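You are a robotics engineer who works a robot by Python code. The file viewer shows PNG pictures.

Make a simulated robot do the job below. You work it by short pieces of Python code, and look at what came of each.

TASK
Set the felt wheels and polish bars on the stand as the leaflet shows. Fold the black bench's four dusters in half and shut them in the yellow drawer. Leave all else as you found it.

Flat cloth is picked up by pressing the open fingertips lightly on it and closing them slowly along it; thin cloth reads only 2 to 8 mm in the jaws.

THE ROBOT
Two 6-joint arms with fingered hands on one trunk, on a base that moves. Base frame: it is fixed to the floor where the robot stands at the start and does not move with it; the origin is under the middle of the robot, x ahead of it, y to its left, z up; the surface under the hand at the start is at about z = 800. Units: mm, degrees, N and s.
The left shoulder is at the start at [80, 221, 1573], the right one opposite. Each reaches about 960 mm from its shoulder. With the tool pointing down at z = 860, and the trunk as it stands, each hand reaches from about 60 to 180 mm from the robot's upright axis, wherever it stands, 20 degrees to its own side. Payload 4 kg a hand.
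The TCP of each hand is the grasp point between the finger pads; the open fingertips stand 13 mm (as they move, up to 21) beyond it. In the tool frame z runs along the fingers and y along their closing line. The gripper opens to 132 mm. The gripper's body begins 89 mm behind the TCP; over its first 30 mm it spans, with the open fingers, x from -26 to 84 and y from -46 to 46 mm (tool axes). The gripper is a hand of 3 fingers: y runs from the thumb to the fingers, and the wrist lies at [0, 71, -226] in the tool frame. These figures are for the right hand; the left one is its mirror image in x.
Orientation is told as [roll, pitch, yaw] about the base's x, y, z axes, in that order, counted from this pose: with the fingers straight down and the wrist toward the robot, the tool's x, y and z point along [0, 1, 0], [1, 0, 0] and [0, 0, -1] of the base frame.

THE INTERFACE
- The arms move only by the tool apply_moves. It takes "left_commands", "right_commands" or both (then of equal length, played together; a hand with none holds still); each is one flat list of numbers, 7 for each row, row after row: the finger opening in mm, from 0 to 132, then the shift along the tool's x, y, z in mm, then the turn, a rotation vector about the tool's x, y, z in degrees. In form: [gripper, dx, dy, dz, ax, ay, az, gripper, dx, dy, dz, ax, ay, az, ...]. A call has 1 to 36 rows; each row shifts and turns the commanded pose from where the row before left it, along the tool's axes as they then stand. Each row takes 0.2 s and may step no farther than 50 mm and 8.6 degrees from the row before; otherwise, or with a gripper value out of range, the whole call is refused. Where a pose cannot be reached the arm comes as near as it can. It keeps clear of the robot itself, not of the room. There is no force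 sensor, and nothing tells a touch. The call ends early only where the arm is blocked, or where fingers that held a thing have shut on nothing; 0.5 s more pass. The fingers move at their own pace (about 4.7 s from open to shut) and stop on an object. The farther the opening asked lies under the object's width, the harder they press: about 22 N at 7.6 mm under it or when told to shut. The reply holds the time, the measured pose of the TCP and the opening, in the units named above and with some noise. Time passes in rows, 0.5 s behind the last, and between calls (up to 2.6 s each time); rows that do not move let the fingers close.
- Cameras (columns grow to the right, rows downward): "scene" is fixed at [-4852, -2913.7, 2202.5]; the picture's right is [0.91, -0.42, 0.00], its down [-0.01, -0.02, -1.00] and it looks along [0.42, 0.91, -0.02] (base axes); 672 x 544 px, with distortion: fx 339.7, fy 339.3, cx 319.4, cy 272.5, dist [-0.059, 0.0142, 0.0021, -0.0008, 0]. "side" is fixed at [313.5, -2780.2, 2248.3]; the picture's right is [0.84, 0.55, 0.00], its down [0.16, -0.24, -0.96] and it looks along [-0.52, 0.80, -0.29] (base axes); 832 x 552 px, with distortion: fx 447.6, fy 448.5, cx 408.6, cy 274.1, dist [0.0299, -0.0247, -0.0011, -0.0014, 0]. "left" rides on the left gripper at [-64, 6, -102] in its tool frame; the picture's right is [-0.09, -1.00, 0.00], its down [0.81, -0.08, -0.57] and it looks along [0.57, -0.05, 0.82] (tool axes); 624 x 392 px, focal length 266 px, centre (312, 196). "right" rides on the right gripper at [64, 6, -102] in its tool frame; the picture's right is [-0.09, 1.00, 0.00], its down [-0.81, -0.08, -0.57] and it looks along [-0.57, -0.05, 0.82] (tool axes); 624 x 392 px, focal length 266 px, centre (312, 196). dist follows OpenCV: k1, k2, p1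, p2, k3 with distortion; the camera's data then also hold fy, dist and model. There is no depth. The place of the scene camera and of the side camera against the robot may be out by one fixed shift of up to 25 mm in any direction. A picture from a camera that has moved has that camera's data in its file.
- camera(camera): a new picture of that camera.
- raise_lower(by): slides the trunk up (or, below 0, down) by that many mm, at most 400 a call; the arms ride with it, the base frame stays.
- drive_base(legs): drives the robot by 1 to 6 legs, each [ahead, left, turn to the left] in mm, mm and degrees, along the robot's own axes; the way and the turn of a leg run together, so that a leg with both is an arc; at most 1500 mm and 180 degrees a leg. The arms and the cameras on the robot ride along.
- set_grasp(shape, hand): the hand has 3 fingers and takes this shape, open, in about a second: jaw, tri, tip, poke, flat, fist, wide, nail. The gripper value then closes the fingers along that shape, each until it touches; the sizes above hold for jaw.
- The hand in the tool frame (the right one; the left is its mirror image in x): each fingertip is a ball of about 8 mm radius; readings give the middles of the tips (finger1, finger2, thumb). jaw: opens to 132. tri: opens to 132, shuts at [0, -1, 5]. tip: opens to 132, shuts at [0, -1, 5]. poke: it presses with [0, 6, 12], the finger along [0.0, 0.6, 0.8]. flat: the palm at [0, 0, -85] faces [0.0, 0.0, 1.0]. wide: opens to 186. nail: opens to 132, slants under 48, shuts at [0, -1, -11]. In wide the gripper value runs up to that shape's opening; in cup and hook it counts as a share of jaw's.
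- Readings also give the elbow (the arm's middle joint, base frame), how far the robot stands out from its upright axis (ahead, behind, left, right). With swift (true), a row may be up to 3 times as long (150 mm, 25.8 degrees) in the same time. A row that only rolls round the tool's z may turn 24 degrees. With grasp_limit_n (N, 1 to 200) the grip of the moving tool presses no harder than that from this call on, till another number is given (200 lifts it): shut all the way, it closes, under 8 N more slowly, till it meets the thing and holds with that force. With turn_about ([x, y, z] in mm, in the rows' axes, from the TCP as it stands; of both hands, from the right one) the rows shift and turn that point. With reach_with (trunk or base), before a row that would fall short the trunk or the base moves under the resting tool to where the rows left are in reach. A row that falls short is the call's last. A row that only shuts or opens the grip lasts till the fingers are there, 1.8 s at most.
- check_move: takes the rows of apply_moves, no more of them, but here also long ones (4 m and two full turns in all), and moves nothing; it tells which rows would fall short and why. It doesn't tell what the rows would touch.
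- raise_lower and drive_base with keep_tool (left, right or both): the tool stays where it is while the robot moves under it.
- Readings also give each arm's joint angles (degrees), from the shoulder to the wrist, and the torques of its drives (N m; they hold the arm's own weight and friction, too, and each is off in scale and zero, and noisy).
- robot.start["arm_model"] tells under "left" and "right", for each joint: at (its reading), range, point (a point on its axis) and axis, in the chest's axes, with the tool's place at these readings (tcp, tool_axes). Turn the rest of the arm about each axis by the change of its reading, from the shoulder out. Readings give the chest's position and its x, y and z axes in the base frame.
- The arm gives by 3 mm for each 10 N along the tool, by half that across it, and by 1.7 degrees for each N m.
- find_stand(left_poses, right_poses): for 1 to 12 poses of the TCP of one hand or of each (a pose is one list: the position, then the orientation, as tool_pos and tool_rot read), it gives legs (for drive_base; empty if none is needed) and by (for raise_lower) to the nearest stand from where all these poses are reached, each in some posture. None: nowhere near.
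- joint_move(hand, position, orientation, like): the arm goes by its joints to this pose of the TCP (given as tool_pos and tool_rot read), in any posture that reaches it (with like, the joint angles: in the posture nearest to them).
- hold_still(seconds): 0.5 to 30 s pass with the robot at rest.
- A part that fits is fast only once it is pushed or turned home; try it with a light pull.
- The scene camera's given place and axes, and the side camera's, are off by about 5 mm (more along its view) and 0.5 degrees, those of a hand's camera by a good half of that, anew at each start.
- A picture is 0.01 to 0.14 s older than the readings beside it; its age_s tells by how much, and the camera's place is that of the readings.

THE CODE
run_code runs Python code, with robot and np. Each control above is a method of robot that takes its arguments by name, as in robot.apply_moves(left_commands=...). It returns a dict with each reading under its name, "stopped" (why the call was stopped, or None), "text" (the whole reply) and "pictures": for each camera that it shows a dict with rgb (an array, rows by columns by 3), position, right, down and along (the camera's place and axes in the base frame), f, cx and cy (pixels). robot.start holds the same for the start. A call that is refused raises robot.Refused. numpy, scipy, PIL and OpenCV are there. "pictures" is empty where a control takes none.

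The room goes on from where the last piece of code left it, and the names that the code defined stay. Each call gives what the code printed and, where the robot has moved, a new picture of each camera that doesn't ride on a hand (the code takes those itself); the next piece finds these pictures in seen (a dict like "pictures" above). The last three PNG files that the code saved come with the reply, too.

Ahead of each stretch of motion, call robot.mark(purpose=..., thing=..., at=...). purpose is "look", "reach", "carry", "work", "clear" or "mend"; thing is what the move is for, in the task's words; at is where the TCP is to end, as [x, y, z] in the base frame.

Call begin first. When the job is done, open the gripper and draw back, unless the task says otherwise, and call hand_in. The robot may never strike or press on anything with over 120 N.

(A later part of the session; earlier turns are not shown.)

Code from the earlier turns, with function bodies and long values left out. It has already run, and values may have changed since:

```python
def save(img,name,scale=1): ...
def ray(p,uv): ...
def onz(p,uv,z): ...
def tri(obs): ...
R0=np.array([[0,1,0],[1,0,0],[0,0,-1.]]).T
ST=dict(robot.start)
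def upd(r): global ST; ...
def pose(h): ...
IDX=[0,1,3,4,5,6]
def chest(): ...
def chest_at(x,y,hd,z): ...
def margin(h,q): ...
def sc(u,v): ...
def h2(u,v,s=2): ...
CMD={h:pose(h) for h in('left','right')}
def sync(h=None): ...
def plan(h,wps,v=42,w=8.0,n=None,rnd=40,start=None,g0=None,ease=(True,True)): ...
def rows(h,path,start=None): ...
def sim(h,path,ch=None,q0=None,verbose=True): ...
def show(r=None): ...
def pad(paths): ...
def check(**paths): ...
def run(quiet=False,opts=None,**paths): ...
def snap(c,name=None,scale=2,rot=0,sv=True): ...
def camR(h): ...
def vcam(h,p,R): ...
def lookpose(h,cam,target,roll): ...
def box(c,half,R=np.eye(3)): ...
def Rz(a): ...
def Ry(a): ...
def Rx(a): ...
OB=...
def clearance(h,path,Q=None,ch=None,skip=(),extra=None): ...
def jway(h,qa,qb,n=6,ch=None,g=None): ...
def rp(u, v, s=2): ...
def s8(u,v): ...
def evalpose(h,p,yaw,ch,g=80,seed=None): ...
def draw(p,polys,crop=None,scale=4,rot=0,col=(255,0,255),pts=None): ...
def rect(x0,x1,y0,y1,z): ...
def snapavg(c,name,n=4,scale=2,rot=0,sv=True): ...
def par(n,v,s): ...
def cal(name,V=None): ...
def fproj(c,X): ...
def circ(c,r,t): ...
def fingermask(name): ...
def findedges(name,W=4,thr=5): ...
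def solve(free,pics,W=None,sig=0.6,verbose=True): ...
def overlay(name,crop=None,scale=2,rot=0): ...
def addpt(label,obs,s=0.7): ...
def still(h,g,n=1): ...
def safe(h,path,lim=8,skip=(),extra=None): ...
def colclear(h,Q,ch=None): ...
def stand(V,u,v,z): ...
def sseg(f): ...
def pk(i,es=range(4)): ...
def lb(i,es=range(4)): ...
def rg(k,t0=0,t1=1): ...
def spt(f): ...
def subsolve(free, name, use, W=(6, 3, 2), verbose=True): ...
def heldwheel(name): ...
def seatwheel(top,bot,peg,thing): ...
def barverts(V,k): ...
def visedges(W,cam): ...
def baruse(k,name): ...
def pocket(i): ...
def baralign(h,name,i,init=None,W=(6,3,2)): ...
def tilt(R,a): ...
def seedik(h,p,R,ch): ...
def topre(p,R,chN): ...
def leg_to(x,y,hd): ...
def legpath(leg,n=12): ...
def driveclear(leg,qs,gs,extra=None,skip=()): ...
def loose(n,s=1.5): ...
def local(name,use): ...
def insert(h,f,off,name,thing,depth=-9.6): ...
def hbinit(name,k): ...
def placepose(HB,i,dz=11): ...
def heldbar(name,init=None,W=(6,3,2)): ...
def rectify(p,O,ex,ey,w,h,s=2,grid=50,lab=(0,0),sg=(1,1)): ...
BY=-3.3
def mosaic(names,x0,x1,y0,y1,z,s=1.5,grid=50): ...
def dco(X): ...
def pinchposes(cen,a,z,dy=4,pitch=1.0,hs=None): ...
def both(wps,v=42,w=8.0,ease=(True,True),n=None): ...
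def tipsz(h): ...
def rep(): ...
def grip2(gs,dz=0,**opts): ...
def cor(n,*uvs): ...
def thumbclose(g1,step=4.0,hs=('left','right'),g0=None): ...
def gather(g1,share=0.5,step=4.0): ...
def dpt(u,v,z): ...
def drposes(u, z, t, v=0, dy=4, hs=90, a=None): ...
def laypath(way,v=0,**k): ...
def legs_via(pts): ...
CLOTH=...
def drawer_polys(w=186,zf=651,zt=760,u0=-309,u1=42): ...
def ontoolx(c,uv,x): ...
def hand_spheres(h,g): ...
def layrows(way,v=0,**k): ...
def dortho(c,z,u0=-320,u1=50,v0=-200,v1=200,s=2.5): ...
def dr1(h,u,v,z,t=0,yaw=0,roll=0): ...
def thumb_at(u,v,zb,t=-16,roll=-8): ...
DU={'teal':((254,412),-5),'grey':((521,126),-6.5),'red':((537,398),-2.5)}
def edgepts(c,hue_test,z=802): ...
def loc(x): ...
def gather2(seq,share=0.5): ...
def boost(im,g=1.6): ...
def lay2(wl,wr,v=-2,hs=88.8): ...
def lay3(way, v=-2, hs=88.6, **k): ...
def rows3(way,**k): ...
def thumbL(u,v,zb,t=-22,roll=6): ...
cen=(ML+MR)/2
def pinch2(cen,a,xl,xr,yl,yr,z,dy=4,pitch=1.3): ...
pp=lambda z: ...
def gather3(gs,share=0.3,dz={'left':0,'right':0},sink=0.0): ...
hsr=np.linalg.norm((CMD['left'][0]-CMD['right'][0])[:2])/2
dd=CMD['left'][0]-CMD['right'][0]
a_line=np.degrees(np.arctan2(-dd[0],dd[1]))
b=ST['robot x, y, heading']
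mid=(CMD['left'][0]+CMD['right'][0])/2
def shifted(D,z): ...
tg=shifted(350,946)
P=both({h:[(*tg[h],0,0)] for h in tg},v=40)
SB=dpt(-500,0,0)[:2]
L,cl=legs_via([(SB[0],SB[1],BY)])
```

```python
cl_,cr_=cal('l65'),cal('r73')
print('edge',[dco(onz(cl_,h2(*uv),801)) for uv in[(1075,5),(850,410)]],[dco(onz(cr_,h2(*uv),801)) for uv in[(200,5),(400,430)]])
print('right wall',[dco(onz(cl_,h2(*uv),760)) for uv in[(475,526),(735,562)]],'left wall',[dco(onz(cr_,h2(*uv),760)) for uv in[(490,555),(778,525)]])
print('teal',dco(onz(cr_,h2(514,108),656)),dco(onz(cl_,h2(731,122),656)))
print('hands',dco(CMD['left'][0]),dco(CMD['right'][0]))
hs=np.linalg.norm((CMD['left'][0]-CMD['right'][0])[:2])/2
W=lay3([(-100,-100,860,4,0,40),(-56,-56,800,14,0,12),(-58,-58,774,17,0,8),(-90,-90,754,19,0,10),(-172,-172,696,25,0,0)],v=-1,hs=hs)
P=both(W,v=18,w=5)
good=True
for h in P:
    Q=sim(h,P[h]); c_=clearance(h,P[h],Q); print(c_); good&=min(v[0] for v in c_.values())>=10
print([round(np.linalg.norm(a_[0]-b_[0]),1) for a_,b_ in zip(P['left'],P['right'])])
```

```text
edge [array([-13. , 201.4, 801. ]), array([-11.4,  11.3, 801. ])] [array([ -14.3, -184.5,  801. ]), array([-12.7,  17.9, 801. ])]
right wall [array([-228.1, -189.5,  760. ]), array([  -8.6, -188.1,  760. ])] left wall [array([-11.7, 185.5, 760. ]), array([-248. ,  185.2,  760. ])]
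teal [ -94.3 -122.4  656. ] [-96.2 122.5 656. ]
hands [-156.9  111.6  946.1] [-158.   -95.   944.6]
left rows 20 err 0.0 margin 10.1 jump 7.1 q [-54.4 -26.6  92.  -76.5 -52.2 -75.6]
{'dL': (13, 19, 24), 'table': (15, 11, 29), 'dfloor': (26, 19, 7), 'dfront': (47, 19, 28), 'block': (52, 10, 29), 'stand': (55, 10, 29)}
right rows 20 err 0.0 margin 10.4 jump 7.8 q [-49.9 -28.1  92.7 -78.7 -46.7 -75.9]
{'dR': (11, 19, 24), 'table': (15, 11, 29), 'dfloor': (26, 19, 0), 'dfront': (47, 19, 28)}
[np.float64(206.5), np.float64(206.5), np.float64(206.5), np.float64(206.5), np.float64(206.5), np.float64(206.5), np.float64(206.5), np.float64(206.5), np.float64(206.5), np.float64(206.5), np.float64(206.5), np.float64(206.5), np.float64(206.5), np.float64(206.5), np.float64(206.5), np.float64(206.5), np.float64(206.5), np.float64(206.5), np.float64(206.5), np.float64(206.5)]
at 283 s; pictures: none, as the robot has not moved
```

```python
def lay4(way,v=-1,hs=103,dy=4):
    # way: (u_left,u_right,z,t,roll,g,round)
    o={'left':[],'right':[]}
    for ul,ur,z,t,ro,g,rd in way:
        al=np.degrees(np.arcsin((ur-ul)/(2*hs))); a_=BY+al
        for h,s in(('left',1),('right',-1)):
            o[h].append((dpt((ul+ur)/2,v,z)+Rz(a_)@[0,s*hs,0],Rz(a_)@Rx(s*ro)@Ry(-t)@Rz(180+s*dy)@R0,g,rd))
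    return o
W=lay4([(-100,-100,860,4,0,0,40),(-57,-57,800,14,1,0,12),(-59,-59,774,17,2,0,8),(-90,-90,754,19,3,0,10),(-172,-172,696,25,5,0,0)],v=-0.5,hs=hs-0.4)
P=both(W,v=18,w=5)
for h in P:
    Q=sim(h,P[h]); print(clearance(h,P[h],Q), P[h][-1][1][:,2])
print('wrist dist',min(np.linalg.norm((a_[0]+a_[1]@[0,71,-226])-(b_[0]+b_[1]@[0,71,-226])) for a_,b_ in zip(P['left'],P['right'])))
robot.mark(purpose='carry',thing='red duster into the yellow drawer',at=list(map(float,dpt(-172,0,696))))
run(**P)
snapavg('left','l66'); snapavg('right','r74');
save(np.vstack([dortho(cal('l66'),658,-260,-30,-170,170,3),dortho(cal('r74'),658,-260,-30,-170,170,3)]),'m.png')
```

```text
left rows 20 err 0.0 margin 10.1 jump 6.4 q [-57.2 -24.9  90.8 -75.2 -57.  -80.1]
{'table': (15, 11, 29), 'dL': (22, 19, 24), 'dfloor': (26, 19, 0), 'dfront': (46, 19, 28), 'block': (53, 10, 29), 'stand': (56, 10, 29)} [ 0.4  0.1 -0.9]
right rows 20 err 0.0 margin 10.4 jump 6.9 q [-53.6 -26.4  91.6 -77.  -52.3 -80.4]
{'table': (16, 11, 29), 'dR': (21, 19, 24), 'dfloor': (26, 19, 7), 'dfront': (46, 19, 28)} [ 0.4 -0.1 -0.9]
wrist dist 165.35604586871662
left [-96.7, -196.7, 695.2] [-3.8, 25.4, 178.7] open 8.5 cmd err [-0.4 -1.3 -0.8] 0.2 q [-57.6 -24.9  90.6 -75.5 -57.3 -79.5]
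right [-108.3, -401.6, 696.4] [3.5, 25.1, 174.5] open 9.2 cmd err [-0.1 -0.8  0.4] 0.2 q [-53.8 -26.4  91.8 -76.7 -52.5 -80.6]
t 287.8 base [-439.1, -269.8, -4.2] chest [-434.5, -270.6, 1399.9] stopped None
at 288 s; pictures: scene, side, l66.png, r74.png, m.png
```

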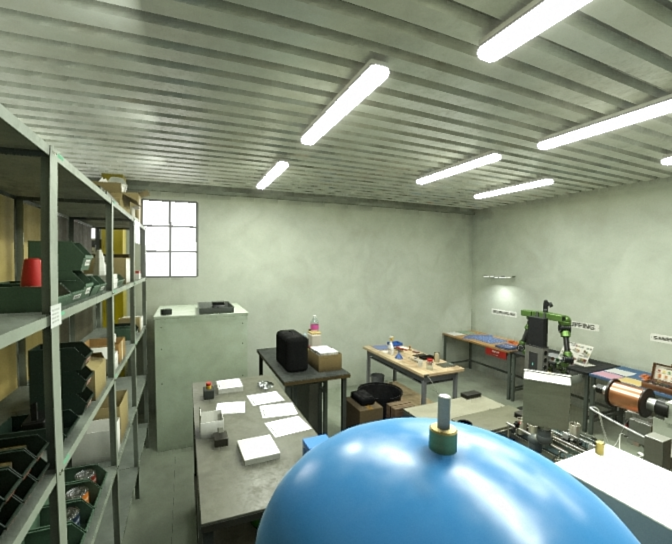

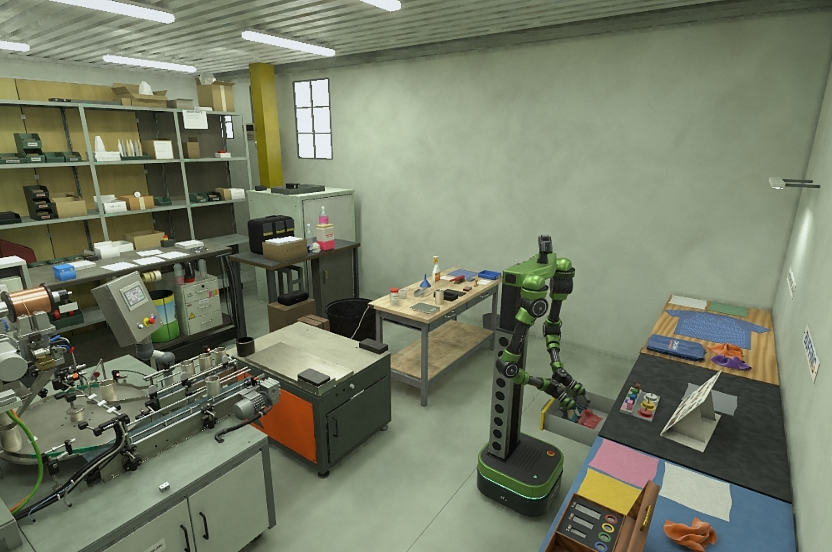

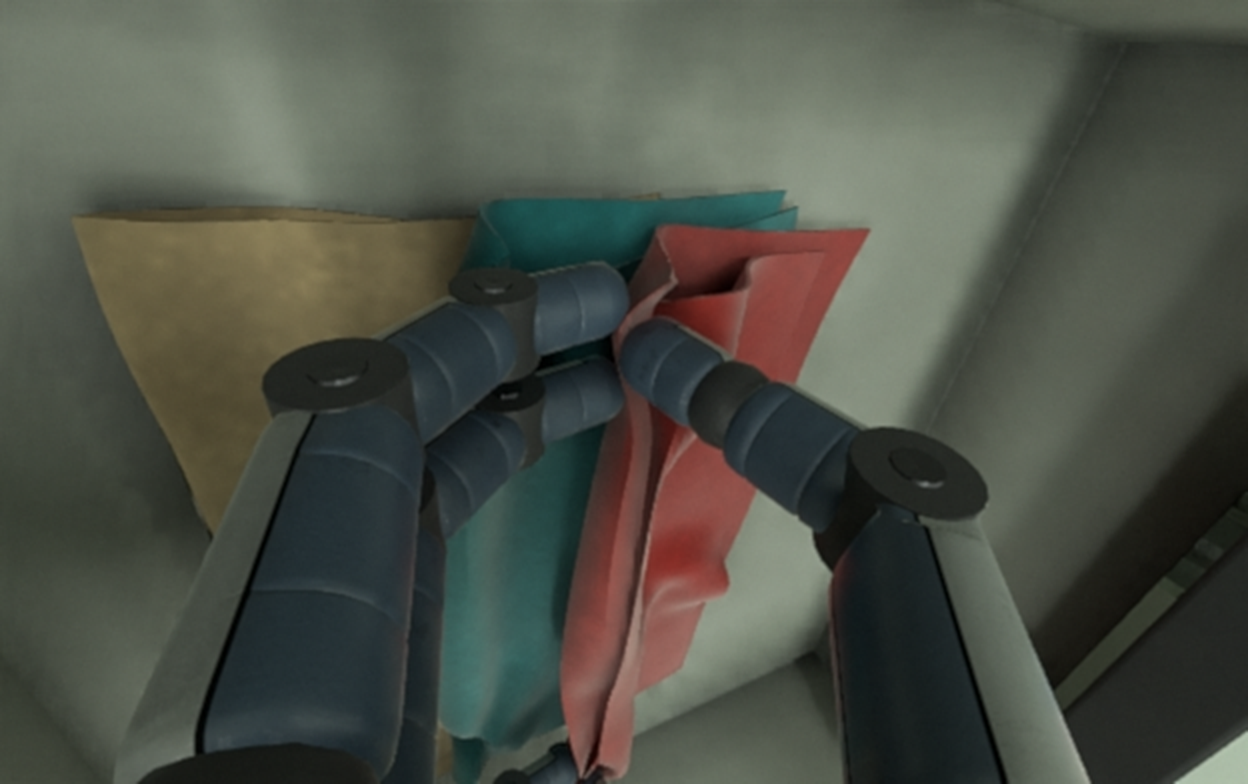

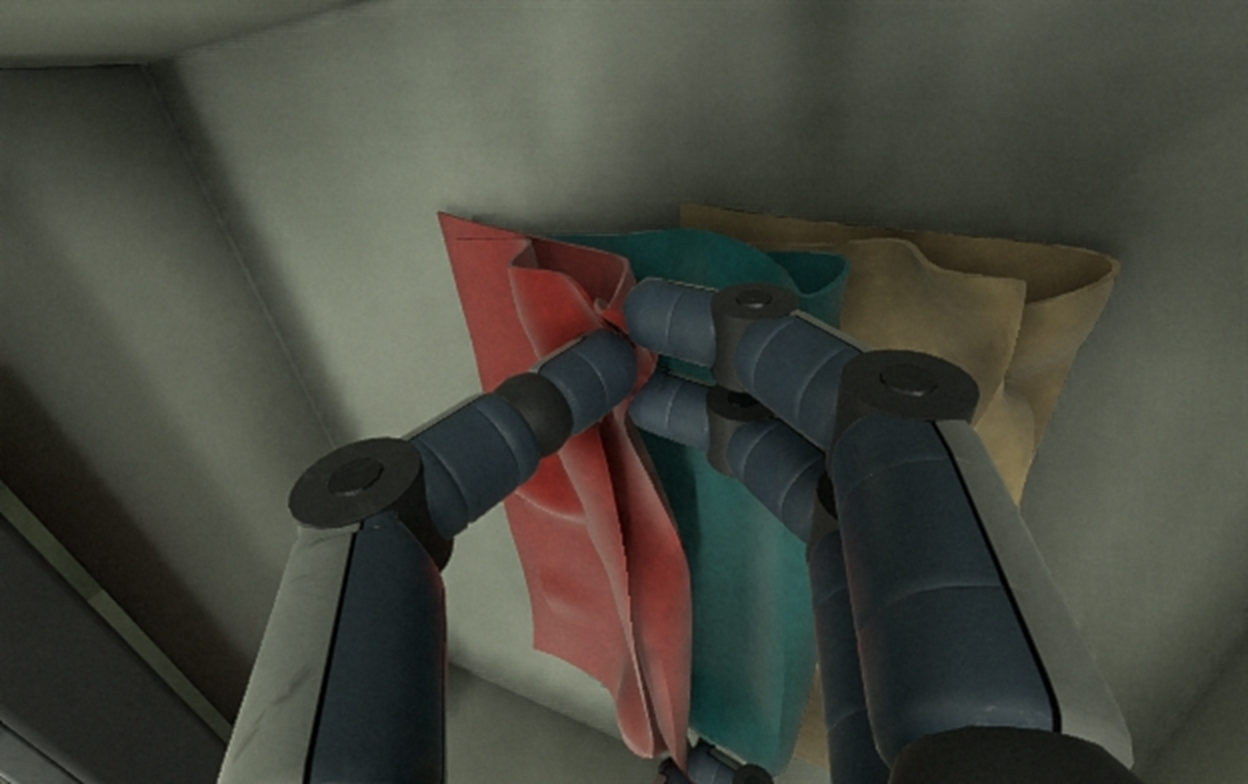

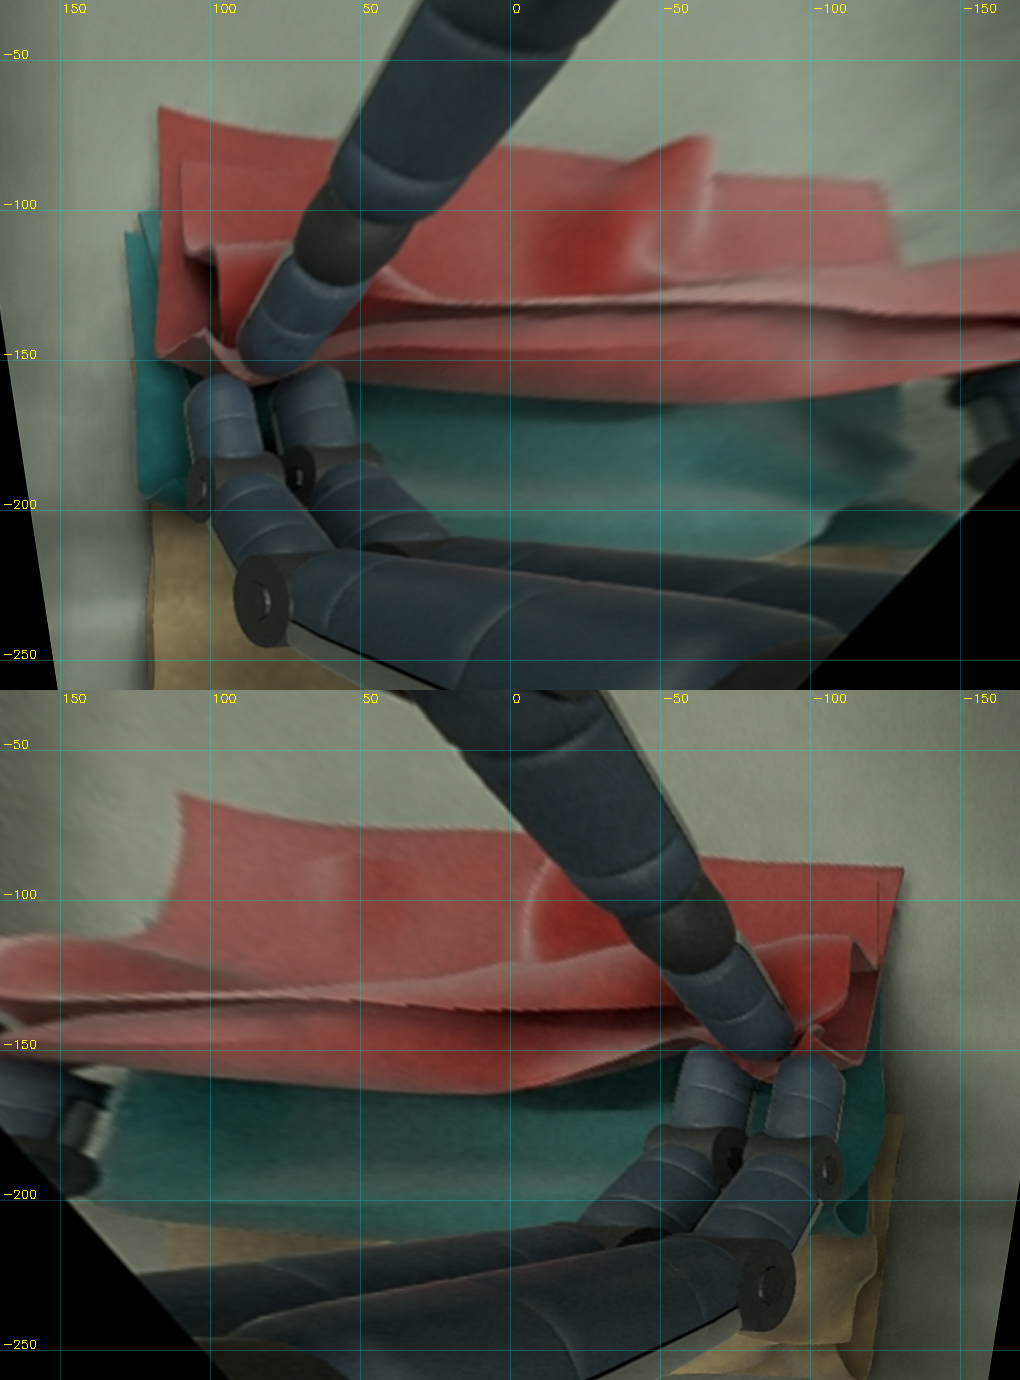

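```python
def rows4(way,**k):
    o=lay4([(u,u,z,t,ro,g,0) for u,z,t,ro,g in way],**k); return {h:[x[:3] for x in o[h]] for h in o}
P=rows4([(-179,692,24,5,0),(-186,689,22,6,0),(-190,688,20,6,8),(-195,688,17,6,16),(-202,689,14,6,23),(-211,691,11,6,27),(-220,695,8,5,30),(-226,706,6,4,33),(-222,730,5,3,37),(-208,765,3,2,42),(-190,800,1,1,47),(-175,822,0,0,52)],v=-0.5,hs=hs-0.4)
for h in P:
    Q=sim(h,P[h]); print(clearance(h,P[h],Q))
robot.mark(purpose='clear',thing='red duster',at=list(map(float,dpt(-175,0,822))))
run(**P)
snapavg('left','l67'); snapavg('right','r75');
save(np.vstack([dortho(cal('l67'),660,-280,-40,-170,170,3),dortho(cal('r75'),660,-280,-40,-170,170,3)]),'m.png')
```

```text
left rows 12 err 0.0 margin 25.3 jump 10.6 q [ -35.5  -24.8  121.7  -26.9  -66.9 -135.8]
{'dfloor': (16, 3, 0), 'dL': (20, 0, 24), 'dfront': (24, 7, 31)}
right rows 12 err 0.0 margin 24.8 jump 11.1 q [ -32.7  -25.5  122.2  -24.6  -64.7 -139.8]
{'dfloor': (16, 3, 7), 'dR': (19, 0, 24), 'dfront': (24, 7, 30)}
left [-99.3, -196.1, 821.6] [-0.2, 0.1, -179.5] open 50.8 cmd err [ 0.  -0.9 -0.4] 0.3 q [ -36.   -24.9  121.8  -27.2  -66.9 -135.5]
right [-111.9, -401.7, 821.8] [0.0, -0.1, 172.7] open 51.1 cmd err [-0.7 -1.1 -0.2] 0.1 q [ -32.8  -25.8  122.5  -24.7  -64.8 -139.6]
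t 290.8 base [-439.1, -269.8, -4.2] chest [-434.3, -270.6, 1399.9] stopped None
at 291 s; pictures: scene, side, l67.png, r75.png, m.png
```

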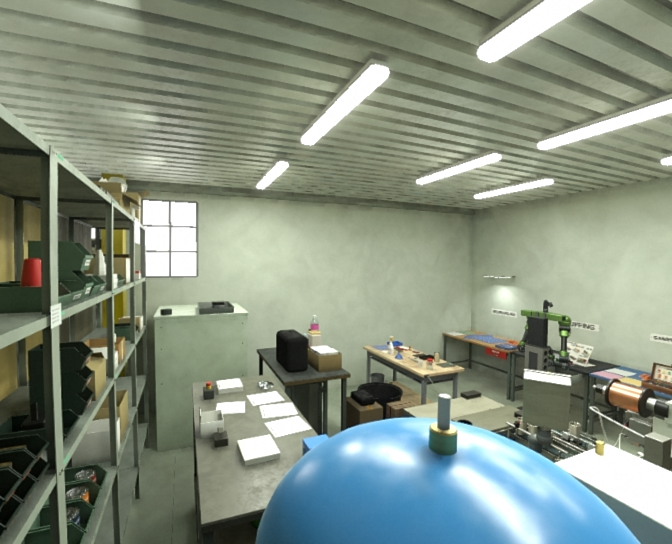

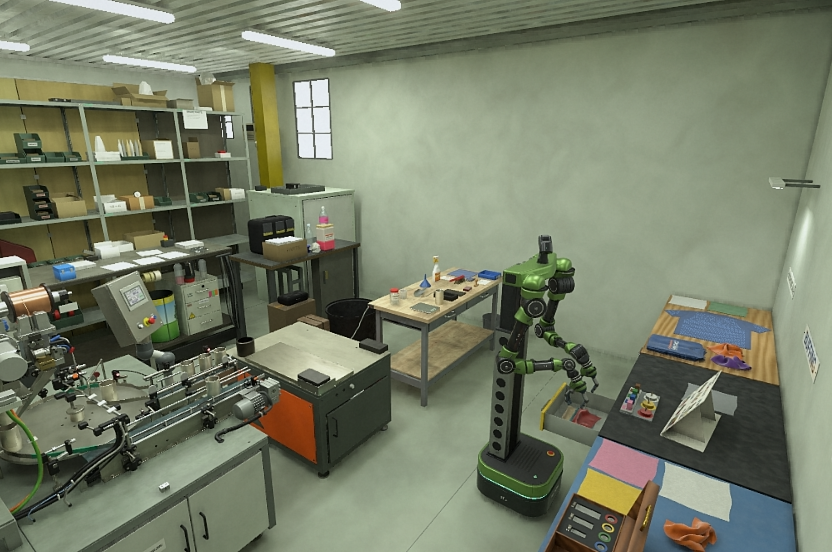

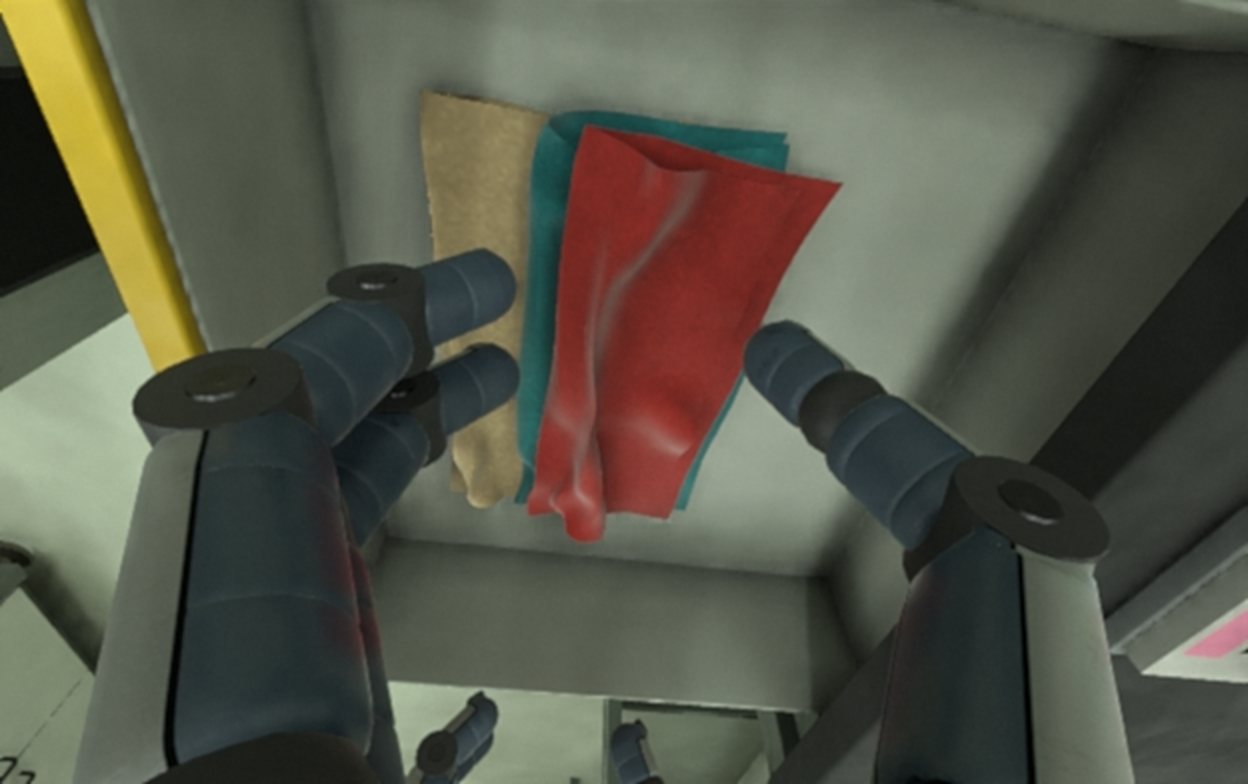

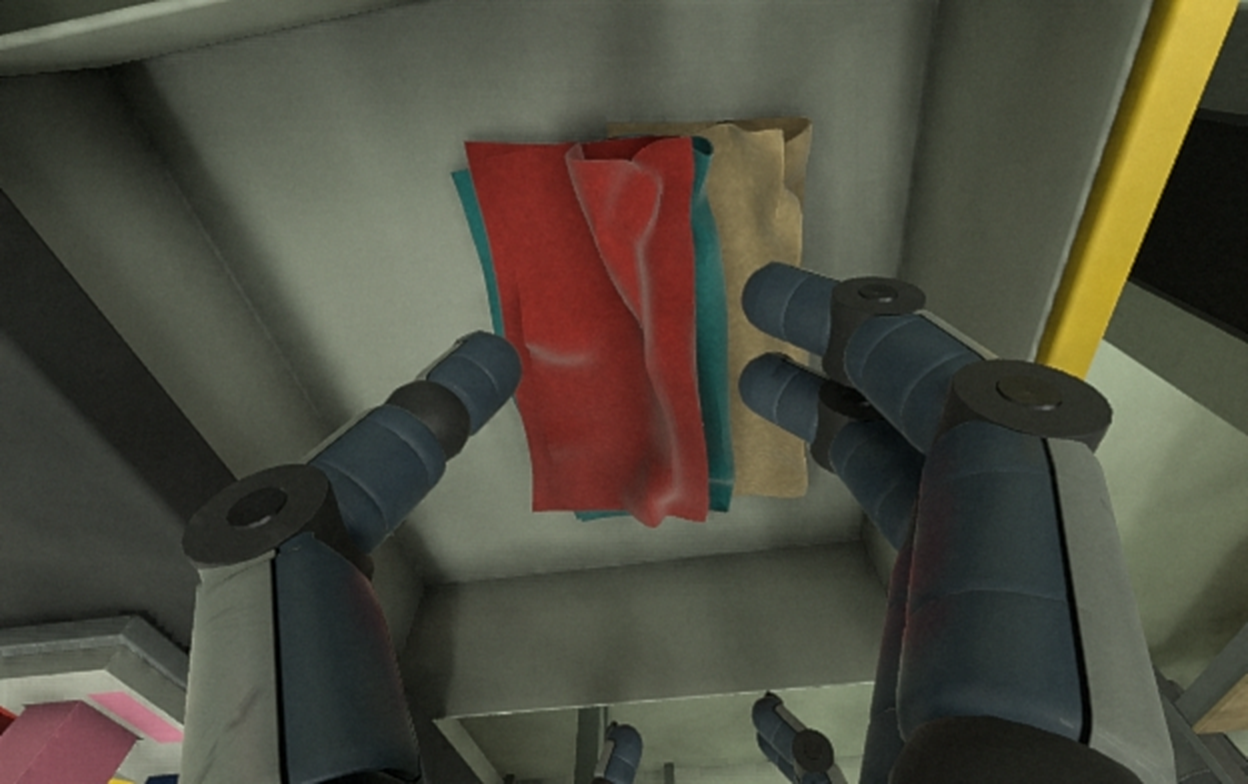

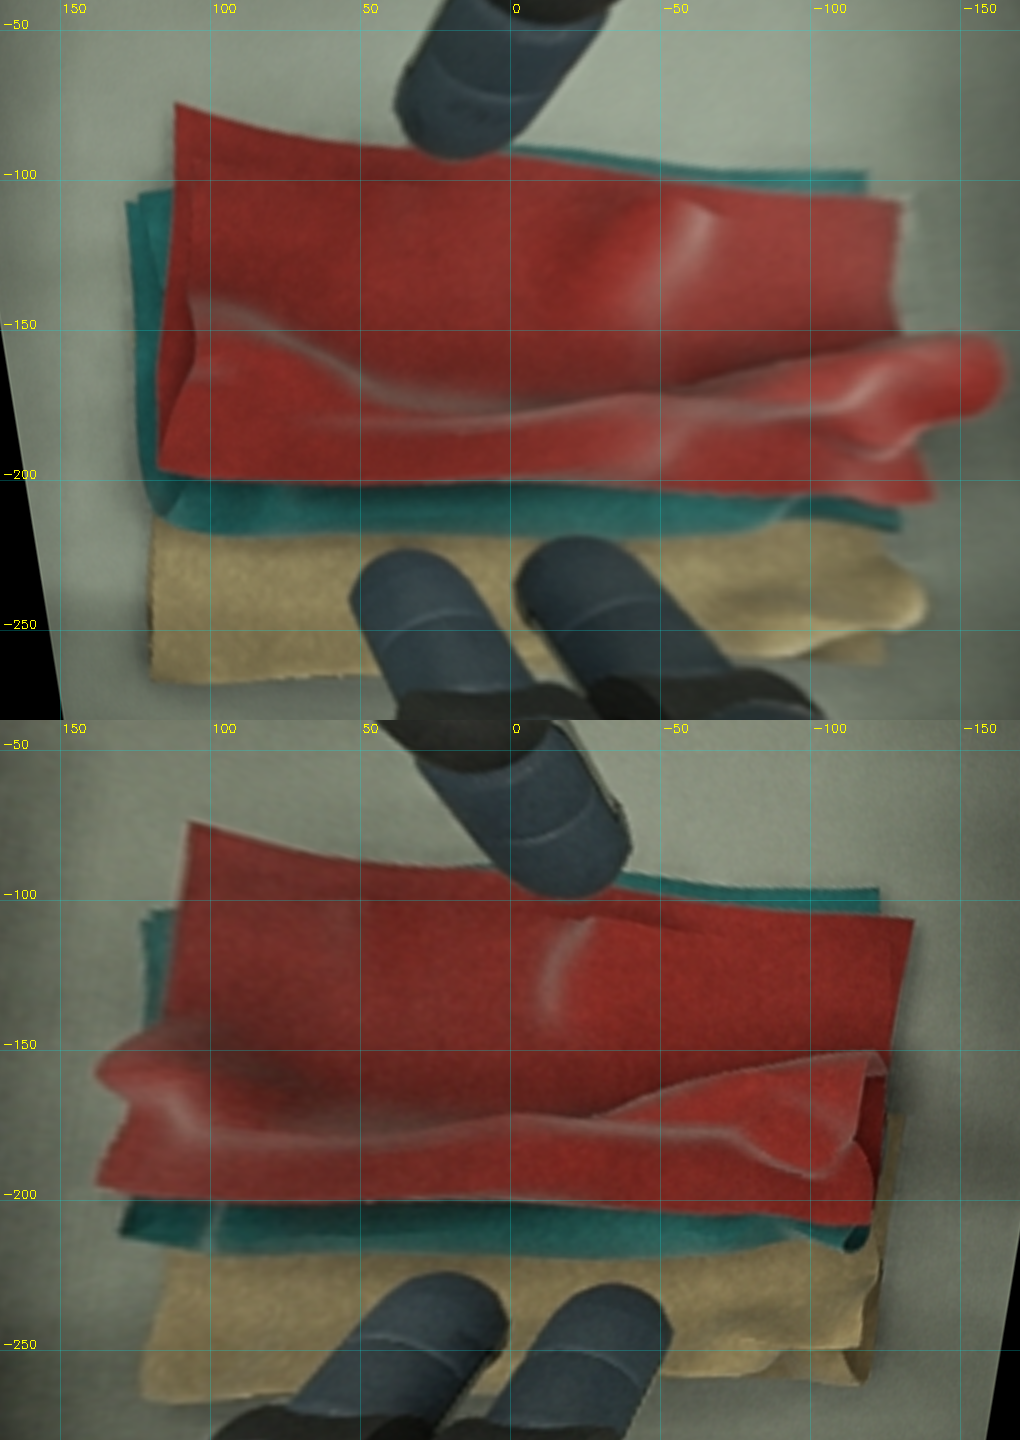

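```python
cl_,cr_=cal('l67'),cal('r75')
for nm,a_,b_ in[('ruck R',(588,541),(595,160)),('ruck L',(680,171),(653,526)),('fold R',(528,517),(692,138)),('fold L',(586,126),(706,521)),('corner R',(668,519),(465,141)),('ruck mid',(592,400),(648,345)),('cross ruck',(683,450),(530,347))]:
    X,e=tri([(cl_,h2(*a_)),(cr_,h2(*b_))]); print(nm,dco(X),np.round(e,1).tolist())
p=snapavg('side','s17',n=8,sv=False); save(p['rgb'][385:450,540:615],'s17.png',13)
```

```text
ruck R [-165.  -123.3  691.9] [[-0.8, -0.1], [-1.2, 0.3]]
ruck L [-156.7  110.1  683.4] [[-3.4, -0.6], [-2.1, 0.5]]
fold R [-206.2 -122.5  677.9] [[-0.6, -0.0], [-0.9, 0.2]]
fold L [-195.2  119.6  675.7] [[-0.1, -0.0], [-0.1, 0.0]]
corner R [-105.6 -134.1  656.3] [[-0.2, -0.1], [-0.3, 0.1]]
ruck mid [-174.8  -22.8  672.4] [[0.0, 0.0], [0.0, -0.0]]
cross ruck [-117.1  -40.2  686.9] [[1.1, 0.4], [1.3, -0.4]]
at 291 s; pictures: s17.png
```

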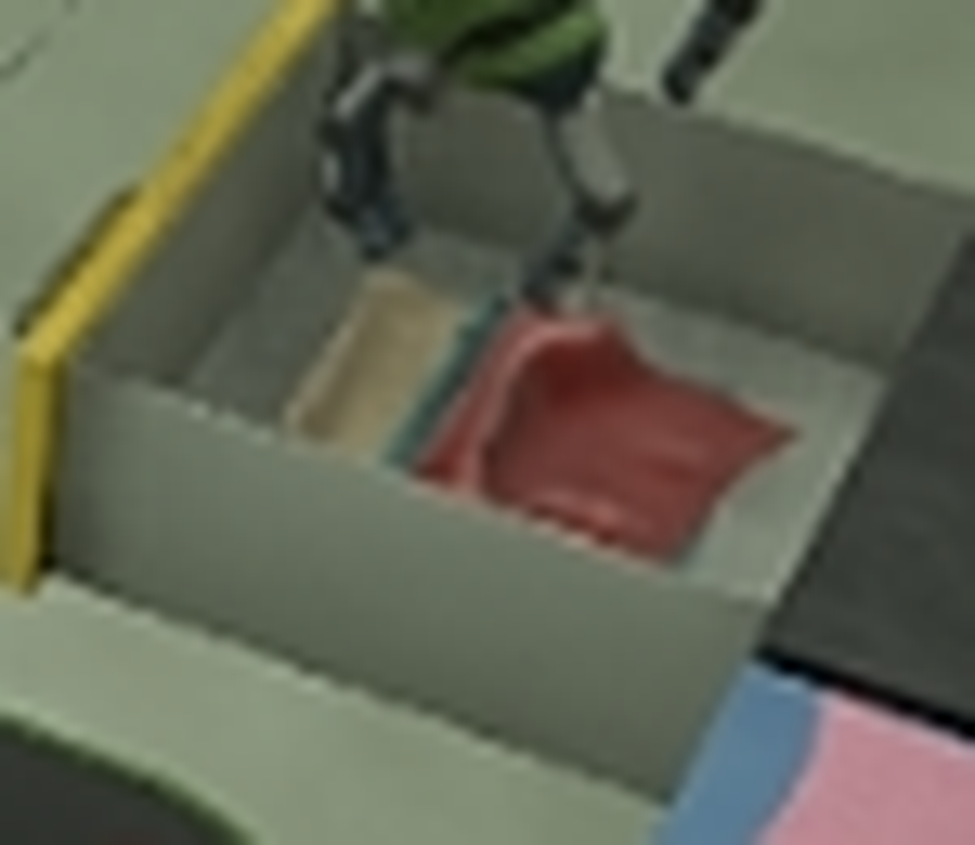

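```python
cen,a=DU['grey']; TB=(-180,172,BY)
chN=chest_at(TB[0]+3,TB[1],TB[2],1400)
ctr=np.array(TB[:2])+Rz(BY)[:2,:2]@[450,0]
hov={h:topre(*pr,chN) for h,pr in pinchposes(ctr,-5,925,pitch=1.3,hs=102).items()}
P=both({h:[(CMD[h][0]+[10,0,45],CMD[h][1],52,30),(*hov[h],52,0)] for h in hov},v=42)
for h in P:
    Q=sim(h,P[h]); print(clearance(h,P[h],Q))
robot.mark(purpose='reach',thing='grey duster',at=[521,126,925])
run(quiet=True,**P)
EXTRA=None
L,cl=legs_via([(TB[0]-3,TB[1]-8,TB[2])]); print(L,cl)
if min(list(cl.values())+[99])>25:
    r=upd(robot.drive_base(legs=L)); sync(); show()
    snapavg('left','l68'); snapavg('right','r76')
    save(mosaic(['l68','r76'],330,720,-120,300,802,s=2.2),'m.png')
```

```text
left rows 6 err 0.0 margin 13.3 jump 5.8 q [ -21.9   -4.2  122.4  -15.   -82.4 -158.7]
{}
right rows 6 err 0.0 margin 16.8 jump 5.2 q [ -22.6   -4.9  123.1  -17.4  -83.4 -155.2]
{}
[[227.18212839680686, 449.62556481004424, 0.9000000000000004]] {'leftbrS': 49, 'rightpS': 52, 'rightblS': 49, 'rightgS': 50, 'rightbrS': 50, 'rightpegW': 57}
left [280.5, 241.3, 924.1] [-0.1, -1.3, 179.4] open 51.0 cmd err [0. 0. 0.] 0.0 q [ -22.2   -4.5  122.8  -15.4  -82.5 -158.3]
right [263.1, 37.8, 924.3] [0.1, -1.3, 171.1] open 51.2 cmd err [0. 0. 0.] 0.0 q [ -22.7   -5.3  123.6  -17.5  -83.4 -155.1]
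t 296.1 base [-177.5, 163.5, -3.1] chest [-172.9, 165.8, 1399.9] stopped None
at 296 s; pictures: scene, side, l68.png, r76.png, m.png
```

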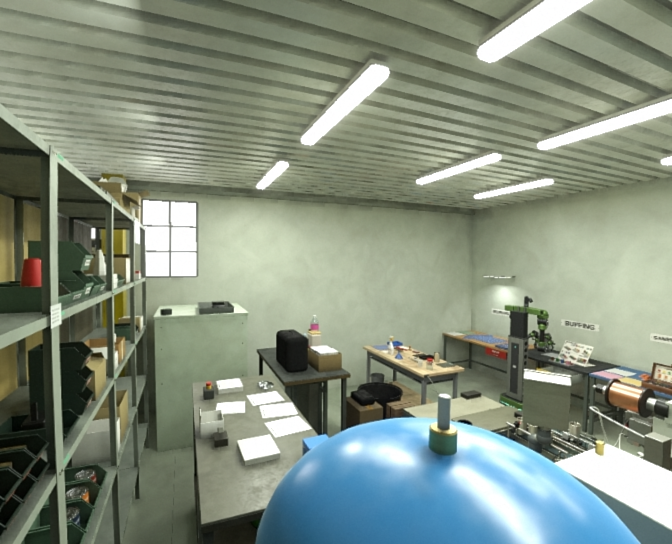

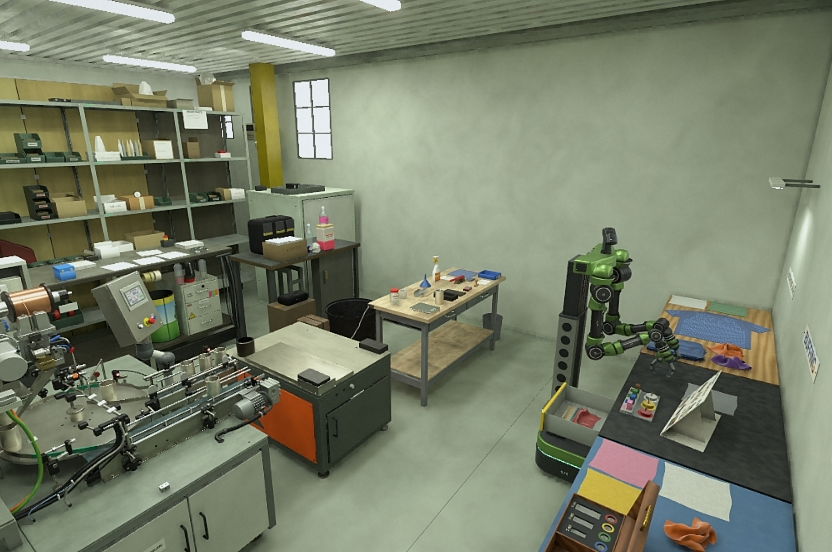

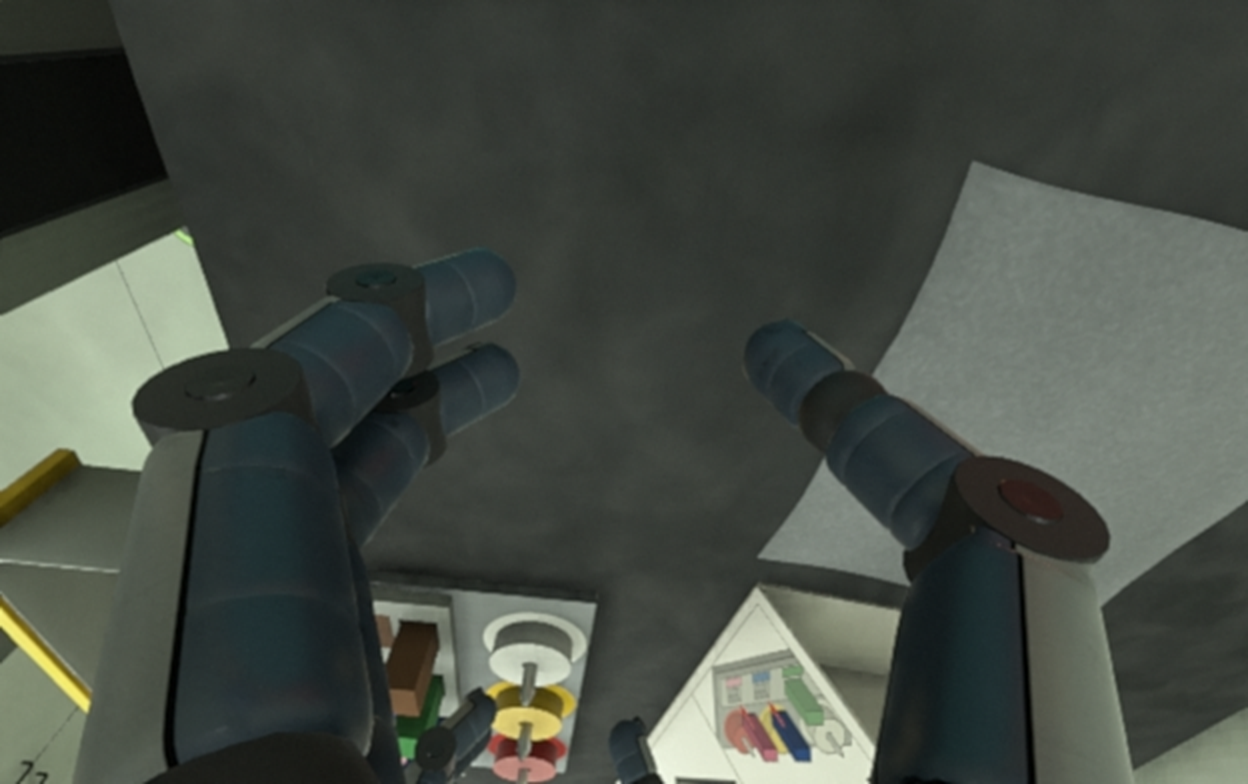

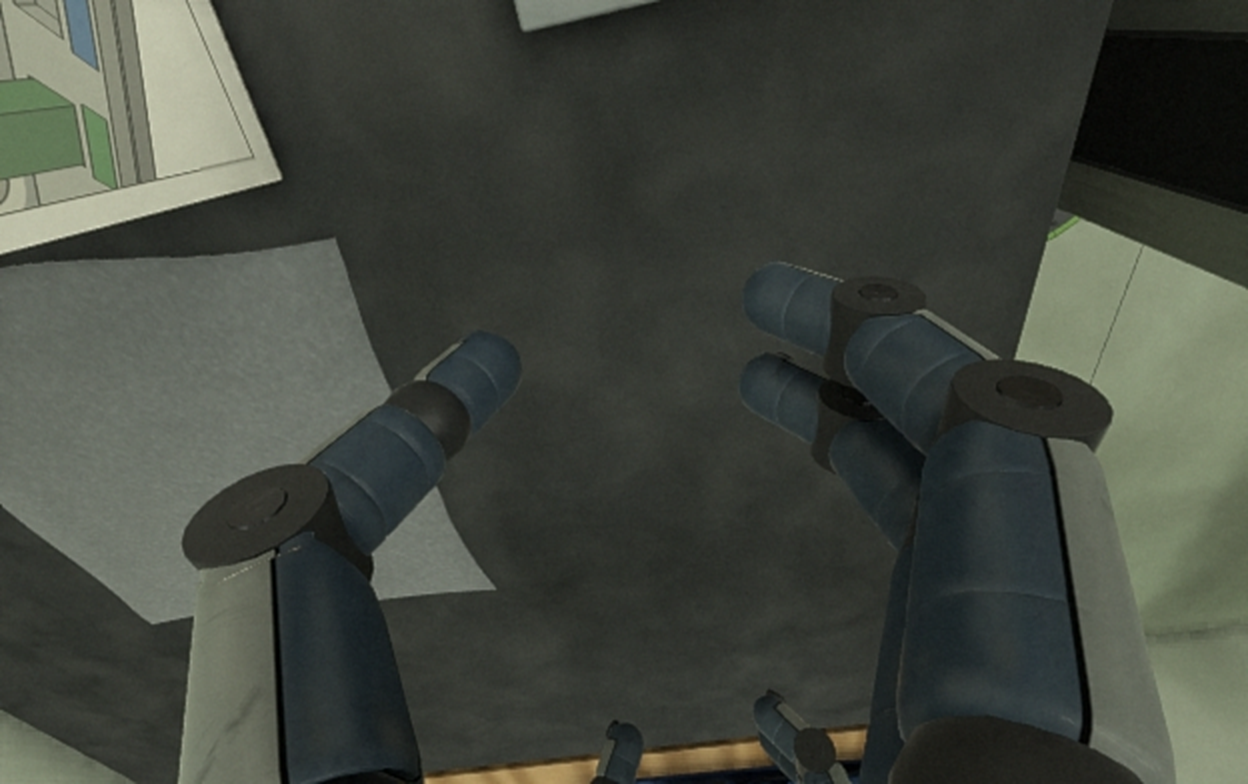

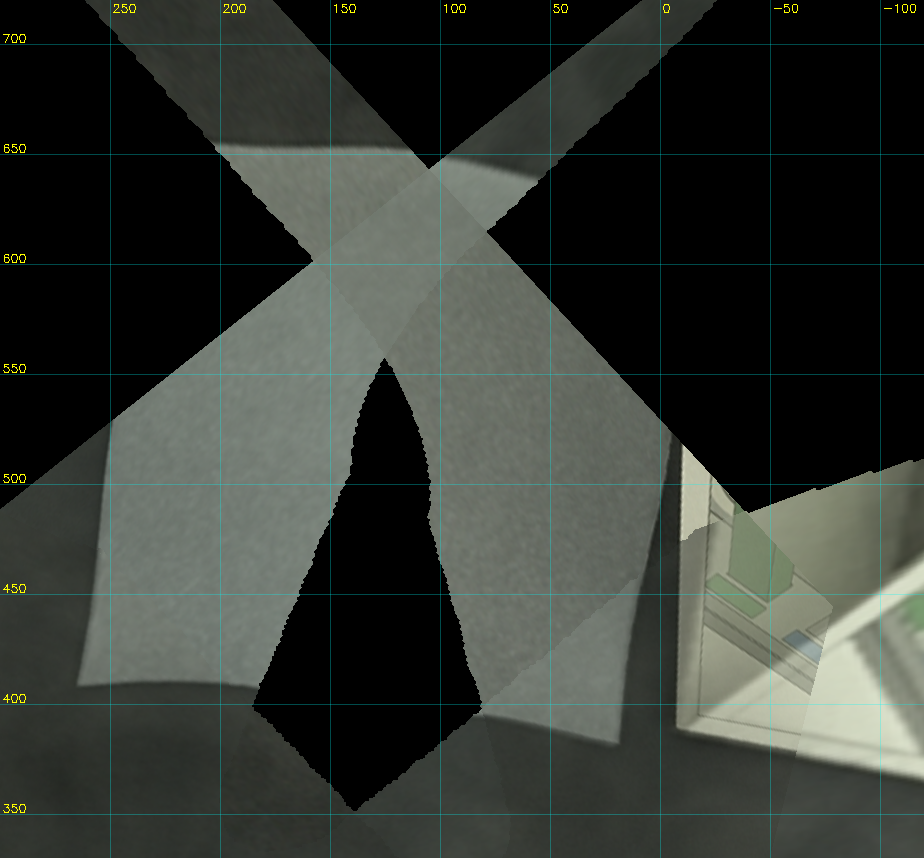

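```python
cl_,cr_=cal('l68'),cal('r76')
def planeof(c,u1,u2):
    n=np.cross(ray(c,h2(*u1)),ray(c,h2(*u2))); n/=np.linalg.norm(n); return n,n@c['position']
n1,d1=planeof(cl_,(758,587),(877,743)); n2,d2=planeof(cr_,(281,181),(0,254))
for z in(801,900,1000,1061): print(z,np.linalg.solve(np.array([n1,n2,[0,0,1]]),[d1,d2,z]))
NL,=cor('l68',(972,161)); NR,=cor('r76',(336,237)); print(NL,NR,cor('r76',(152,624)))
FL=np.array(cor('r68',(299,123))[0]); print(FL,cor('r68',(896,61)))
FL=FL-(cor('r68',(896,61))[0]-NL); FR=np.array([631.,-11]); print(FL)
ML,MR=(NL+FL)/2,(NR+FR)/2; cen=(ML+MR)/2; d=ML-MR; a=np.degrees(np.arctan2(-d[0],d[1])); print(cen,a); Ra=Rz(-a)[:2,:2]
# finer camera model: housing as a box 36..84 x -20..32 x -89..-125
CAMBOX=np.array([[x,y,z,3] for x in(60,82) for y in(-18,6,30) for z in(-91,-107,-123)],float)
for yr in(-107,-100,-95):
    pz=pinch2(cen,a,5,0,100,yr,812)['right']
    q,e=seedik('right',*pz,chest())
    print(yr,pz[0],e,q[IDX],clearance('right',[(*pz,52)],[q],extra=CAMBOX))
```

```text
801 [385.1  -6.4 801. ]
900 [444.5 -17.7 900. ]
1000 [ 504.5  -29.2 1000. ]
1061 [ 541.1  -36.1 1061. ]
[408.2 265.1] [381.6  18.8] [array([657.1, 234.9])]
[660.1 237.6] [array([410.8, 267.4])]
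[657.6 235.3]
[519.6 127.1] -6.161264480950896
-107 [508.1  20.7 812. ] 0.0006684557504474406 [ -12.6   29.6   57.8  -15.6  -51.4 -154.7] {'table': (-2, 0, 14), 'leaf': (2, 0, 51), 'easel': (39, 0, 49)}
-100 [508.9  27.6 812. ] 0.00079930324454956 [ -13.2   30.    57.1  -16.1  -51.3 -153.7] {'table': (-2, 0, 14), 'leaf': (1, 0, 51), 'easel': (46, 0, 49)}
-95 [509.4  32.6 812. ] 0.0009078242101424632 [ -13.7   30.3   56.6  -16.5  -51.3 -153.1] {'table': (-2, 0, 14), 'leaf': (1, 0, 51), 'easel': (51, 0, 49)}
at 296 s; pictures: none, as the robot has not moved
```

```python
c,hf,B=OB['leaf']
e0,e1=np.array([385.1,-6.4,801]),np.array([541.1,-36.1,1061]); up=(e1-e0)/np.linalg.norm(e1-e0); along=np.array([76,412,0.]); along/=np.linalg.norm(along); along-=up*(along@up); along/=np.linalg.norm(along)
OB['leaf']=((e0+e1)/2-along*209,np.array([3,209,153.]),np.c_[np.cross(along,up),along,up])
print('left edge',[loc(x) for x in cor('l68',(1100,196),(1180,213),(1245,232))],[loc(x) for x in cor('r68',(640,83),(560,89),(480,91))])
print('near',[loc(x) for x in cor('l68',(958,203),(940,250))],'far',[loc(x) for x in cor('r68',(280,75),(262,35))],loc(NL),loc(FL))
p0=pinch2(cen,a,8,0,100,-107,812.5)['left']
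cen2=p0[0][:2]+[0,55]+Rz(4)[:2,:2]@(cen-p0[0][:2]); a2=a+4
fin=lambda z: pinch2(cen2,a2,8,0,100,-107,z)
for z in(812,860,945):
  for h in('left','right'):
    q,e=seedik(h,*fin(z)[h],chest()); print(z,h,fin(z)[h][0],round(e,1),q[IDX],clearance(h,[(*fin(z)[h],52)],[q],extra=CAMBOX*([1,1,1,1] if h=='right' else [-1,1,1,1])))
```

```text
left edge [array([-69.1, 123.1]), array([-33.4, 123.4]), array([ -1.8, 121.8])] [array([-17.6, 125. ]), array([ 15.7, 123.7]), array([ 48.8, 121.1])]
near [array([-122.2,  109.9]), array([-118.9,   90.7])] far [array([127.6, 107.3]), array([128.3,  93.7])] [-125.5  125.3] [125.5 122.4]
812 left [538.3 280.6 812. ] 0.0 [  -7.5   31.1   55.4  -10.5  -48.9 -163.4] {'table': (-2, 0, 14)}
812 right [522.5  74.1 812. ] 0.0 [ -17.1   34.9   48.9  -16.8  -48.1 -152.7] {'table': (-2, 0, 14), 'leaf': (21, 0, 51)}
860 left [538.3 280.6 860. ] 0.0 [  -7.5   30.2   65.    -9.4  -57.4 -165.2] {'table': (46, 0, 14)}
860 right [522.5  74.1 860. ] 0.0 [ -17.1   33.4   59.6  -14.9  -56.9 -155.8] {'leaf': (18, 0, 50), 'table': (46, 0, 14)}
945 left [538.3 280.6 945. ] 0.0 [  -7.5   31.6   76.8   -8.4  -70.6 -167.5] {}
945 right [522.5  74.1 945. ] 0.0 [ -17.1   34.3   72.2  -13.2  -70.  -159.5] {'leaf': (22, 0, 43)}
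at 296 s; pictures: none, as the robot has not moved
```

```python
pL=lambda z: pinch2(cen,a,6,0,100,-107,z)['left']
SH=np.array([0,58.]); cen2=pL(0)[0][:2]+SH+Rz(4)[:2,:2]@(cen-pL(0)[0][:2]); a2=a+4
fin=lambda z: pinch2(cen2,a2,6,0,100,-107,z)
Rr=fin(0)['right'][1]
P=both({'left':[(pL(870)[0]+[-25,0,0],pL(0)[1],46,35),(*pL(822),44,0)],'right':[(np.array([410,88,885.]),Rr,44,0)]},v=40)
P['left']+=[(*pL(816),44),(*pL(812.2),44)]; P['right']+=P['right'][-1:]*2
n=8
p1,R1=pL(812.2); ss=(1-np.cos(np.linspace(0,np.pi,n+1)[1:]))/2*0.5+np.linspace(0,1,n+1)[1:]*0.5
dragL=[(p1+np.r_[SH*s,0],Rz(4*s)@R1,44) for s in ss]
dragR=plan('right',[(fin(860)['right'][0]+[-10,12,0],Rr,44,20),(fin(835)['right'][0]+[0,4,0],Rr,44,0)],v=30,n=n,start=P['right'][-1][:2],g0=44); print(len(dragR))
PP={'left':P['left']+dragL,'right':P['right']+dragR}
for h in PP:
    Q=sim(h,PP[h]); print(clearance(h,PP[h],Q,extra=CAMBOX*([1,1,1,1] if h=='right' else [-1,1,1,1])))
print('wrist dist',min(np.linalg.norm((a_[0]+a_[1]@[0,71,-226])-(b_[0]+b_[1]@[0,71,-226])) for a_,b_ in zip(PP['left'],PP['right'])))
robot.mark(purpose='reach',thing='grey duster',at=list(map(float,p1)))
run(quiet=True,**{h:P[h] for h in P}); rep()
snapavg('left','l69'); snapavg('right','r77');
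```

```text
8
left rows 19 err 0.0 margin 8.2 jump 11.4 q [  -7.2   30.6   56.3  -10.2  -49.3 -163.8]
{'table': (-2, 10, 14)}
right rows 19 err 0.0 margin 16.6 jump 6.3 q [ -17.8   34.3   53.8  -16.3  -52.4 -153.4]
{'table': (21, 18, 14), 'leaf': (25, 18, 51)}
wrist dist 179.4527252631171
left z 815.5 err [ 0.4 -0.2  3.3] open 44.5 tips [[-12.5, 29.5, 5.4], [12.2, 30.0, 5.1], [0.6, -30.8, 4.0]] bottoms [802.6 803.  802.9] tq [16.36, 4.95]
right z 885.9 err [-0.7 -0.2  0.9] open 44.3 tips [[12.2, 30.2, 4.9], [-12.4, 30.3, 5.6], [0.6, -32.2, 3.6]] bottoms [873.6 872.9 873.7] tq [14.92, 6.72]
at 299 s; pictures: scene, side, l69.png, r77.png
```

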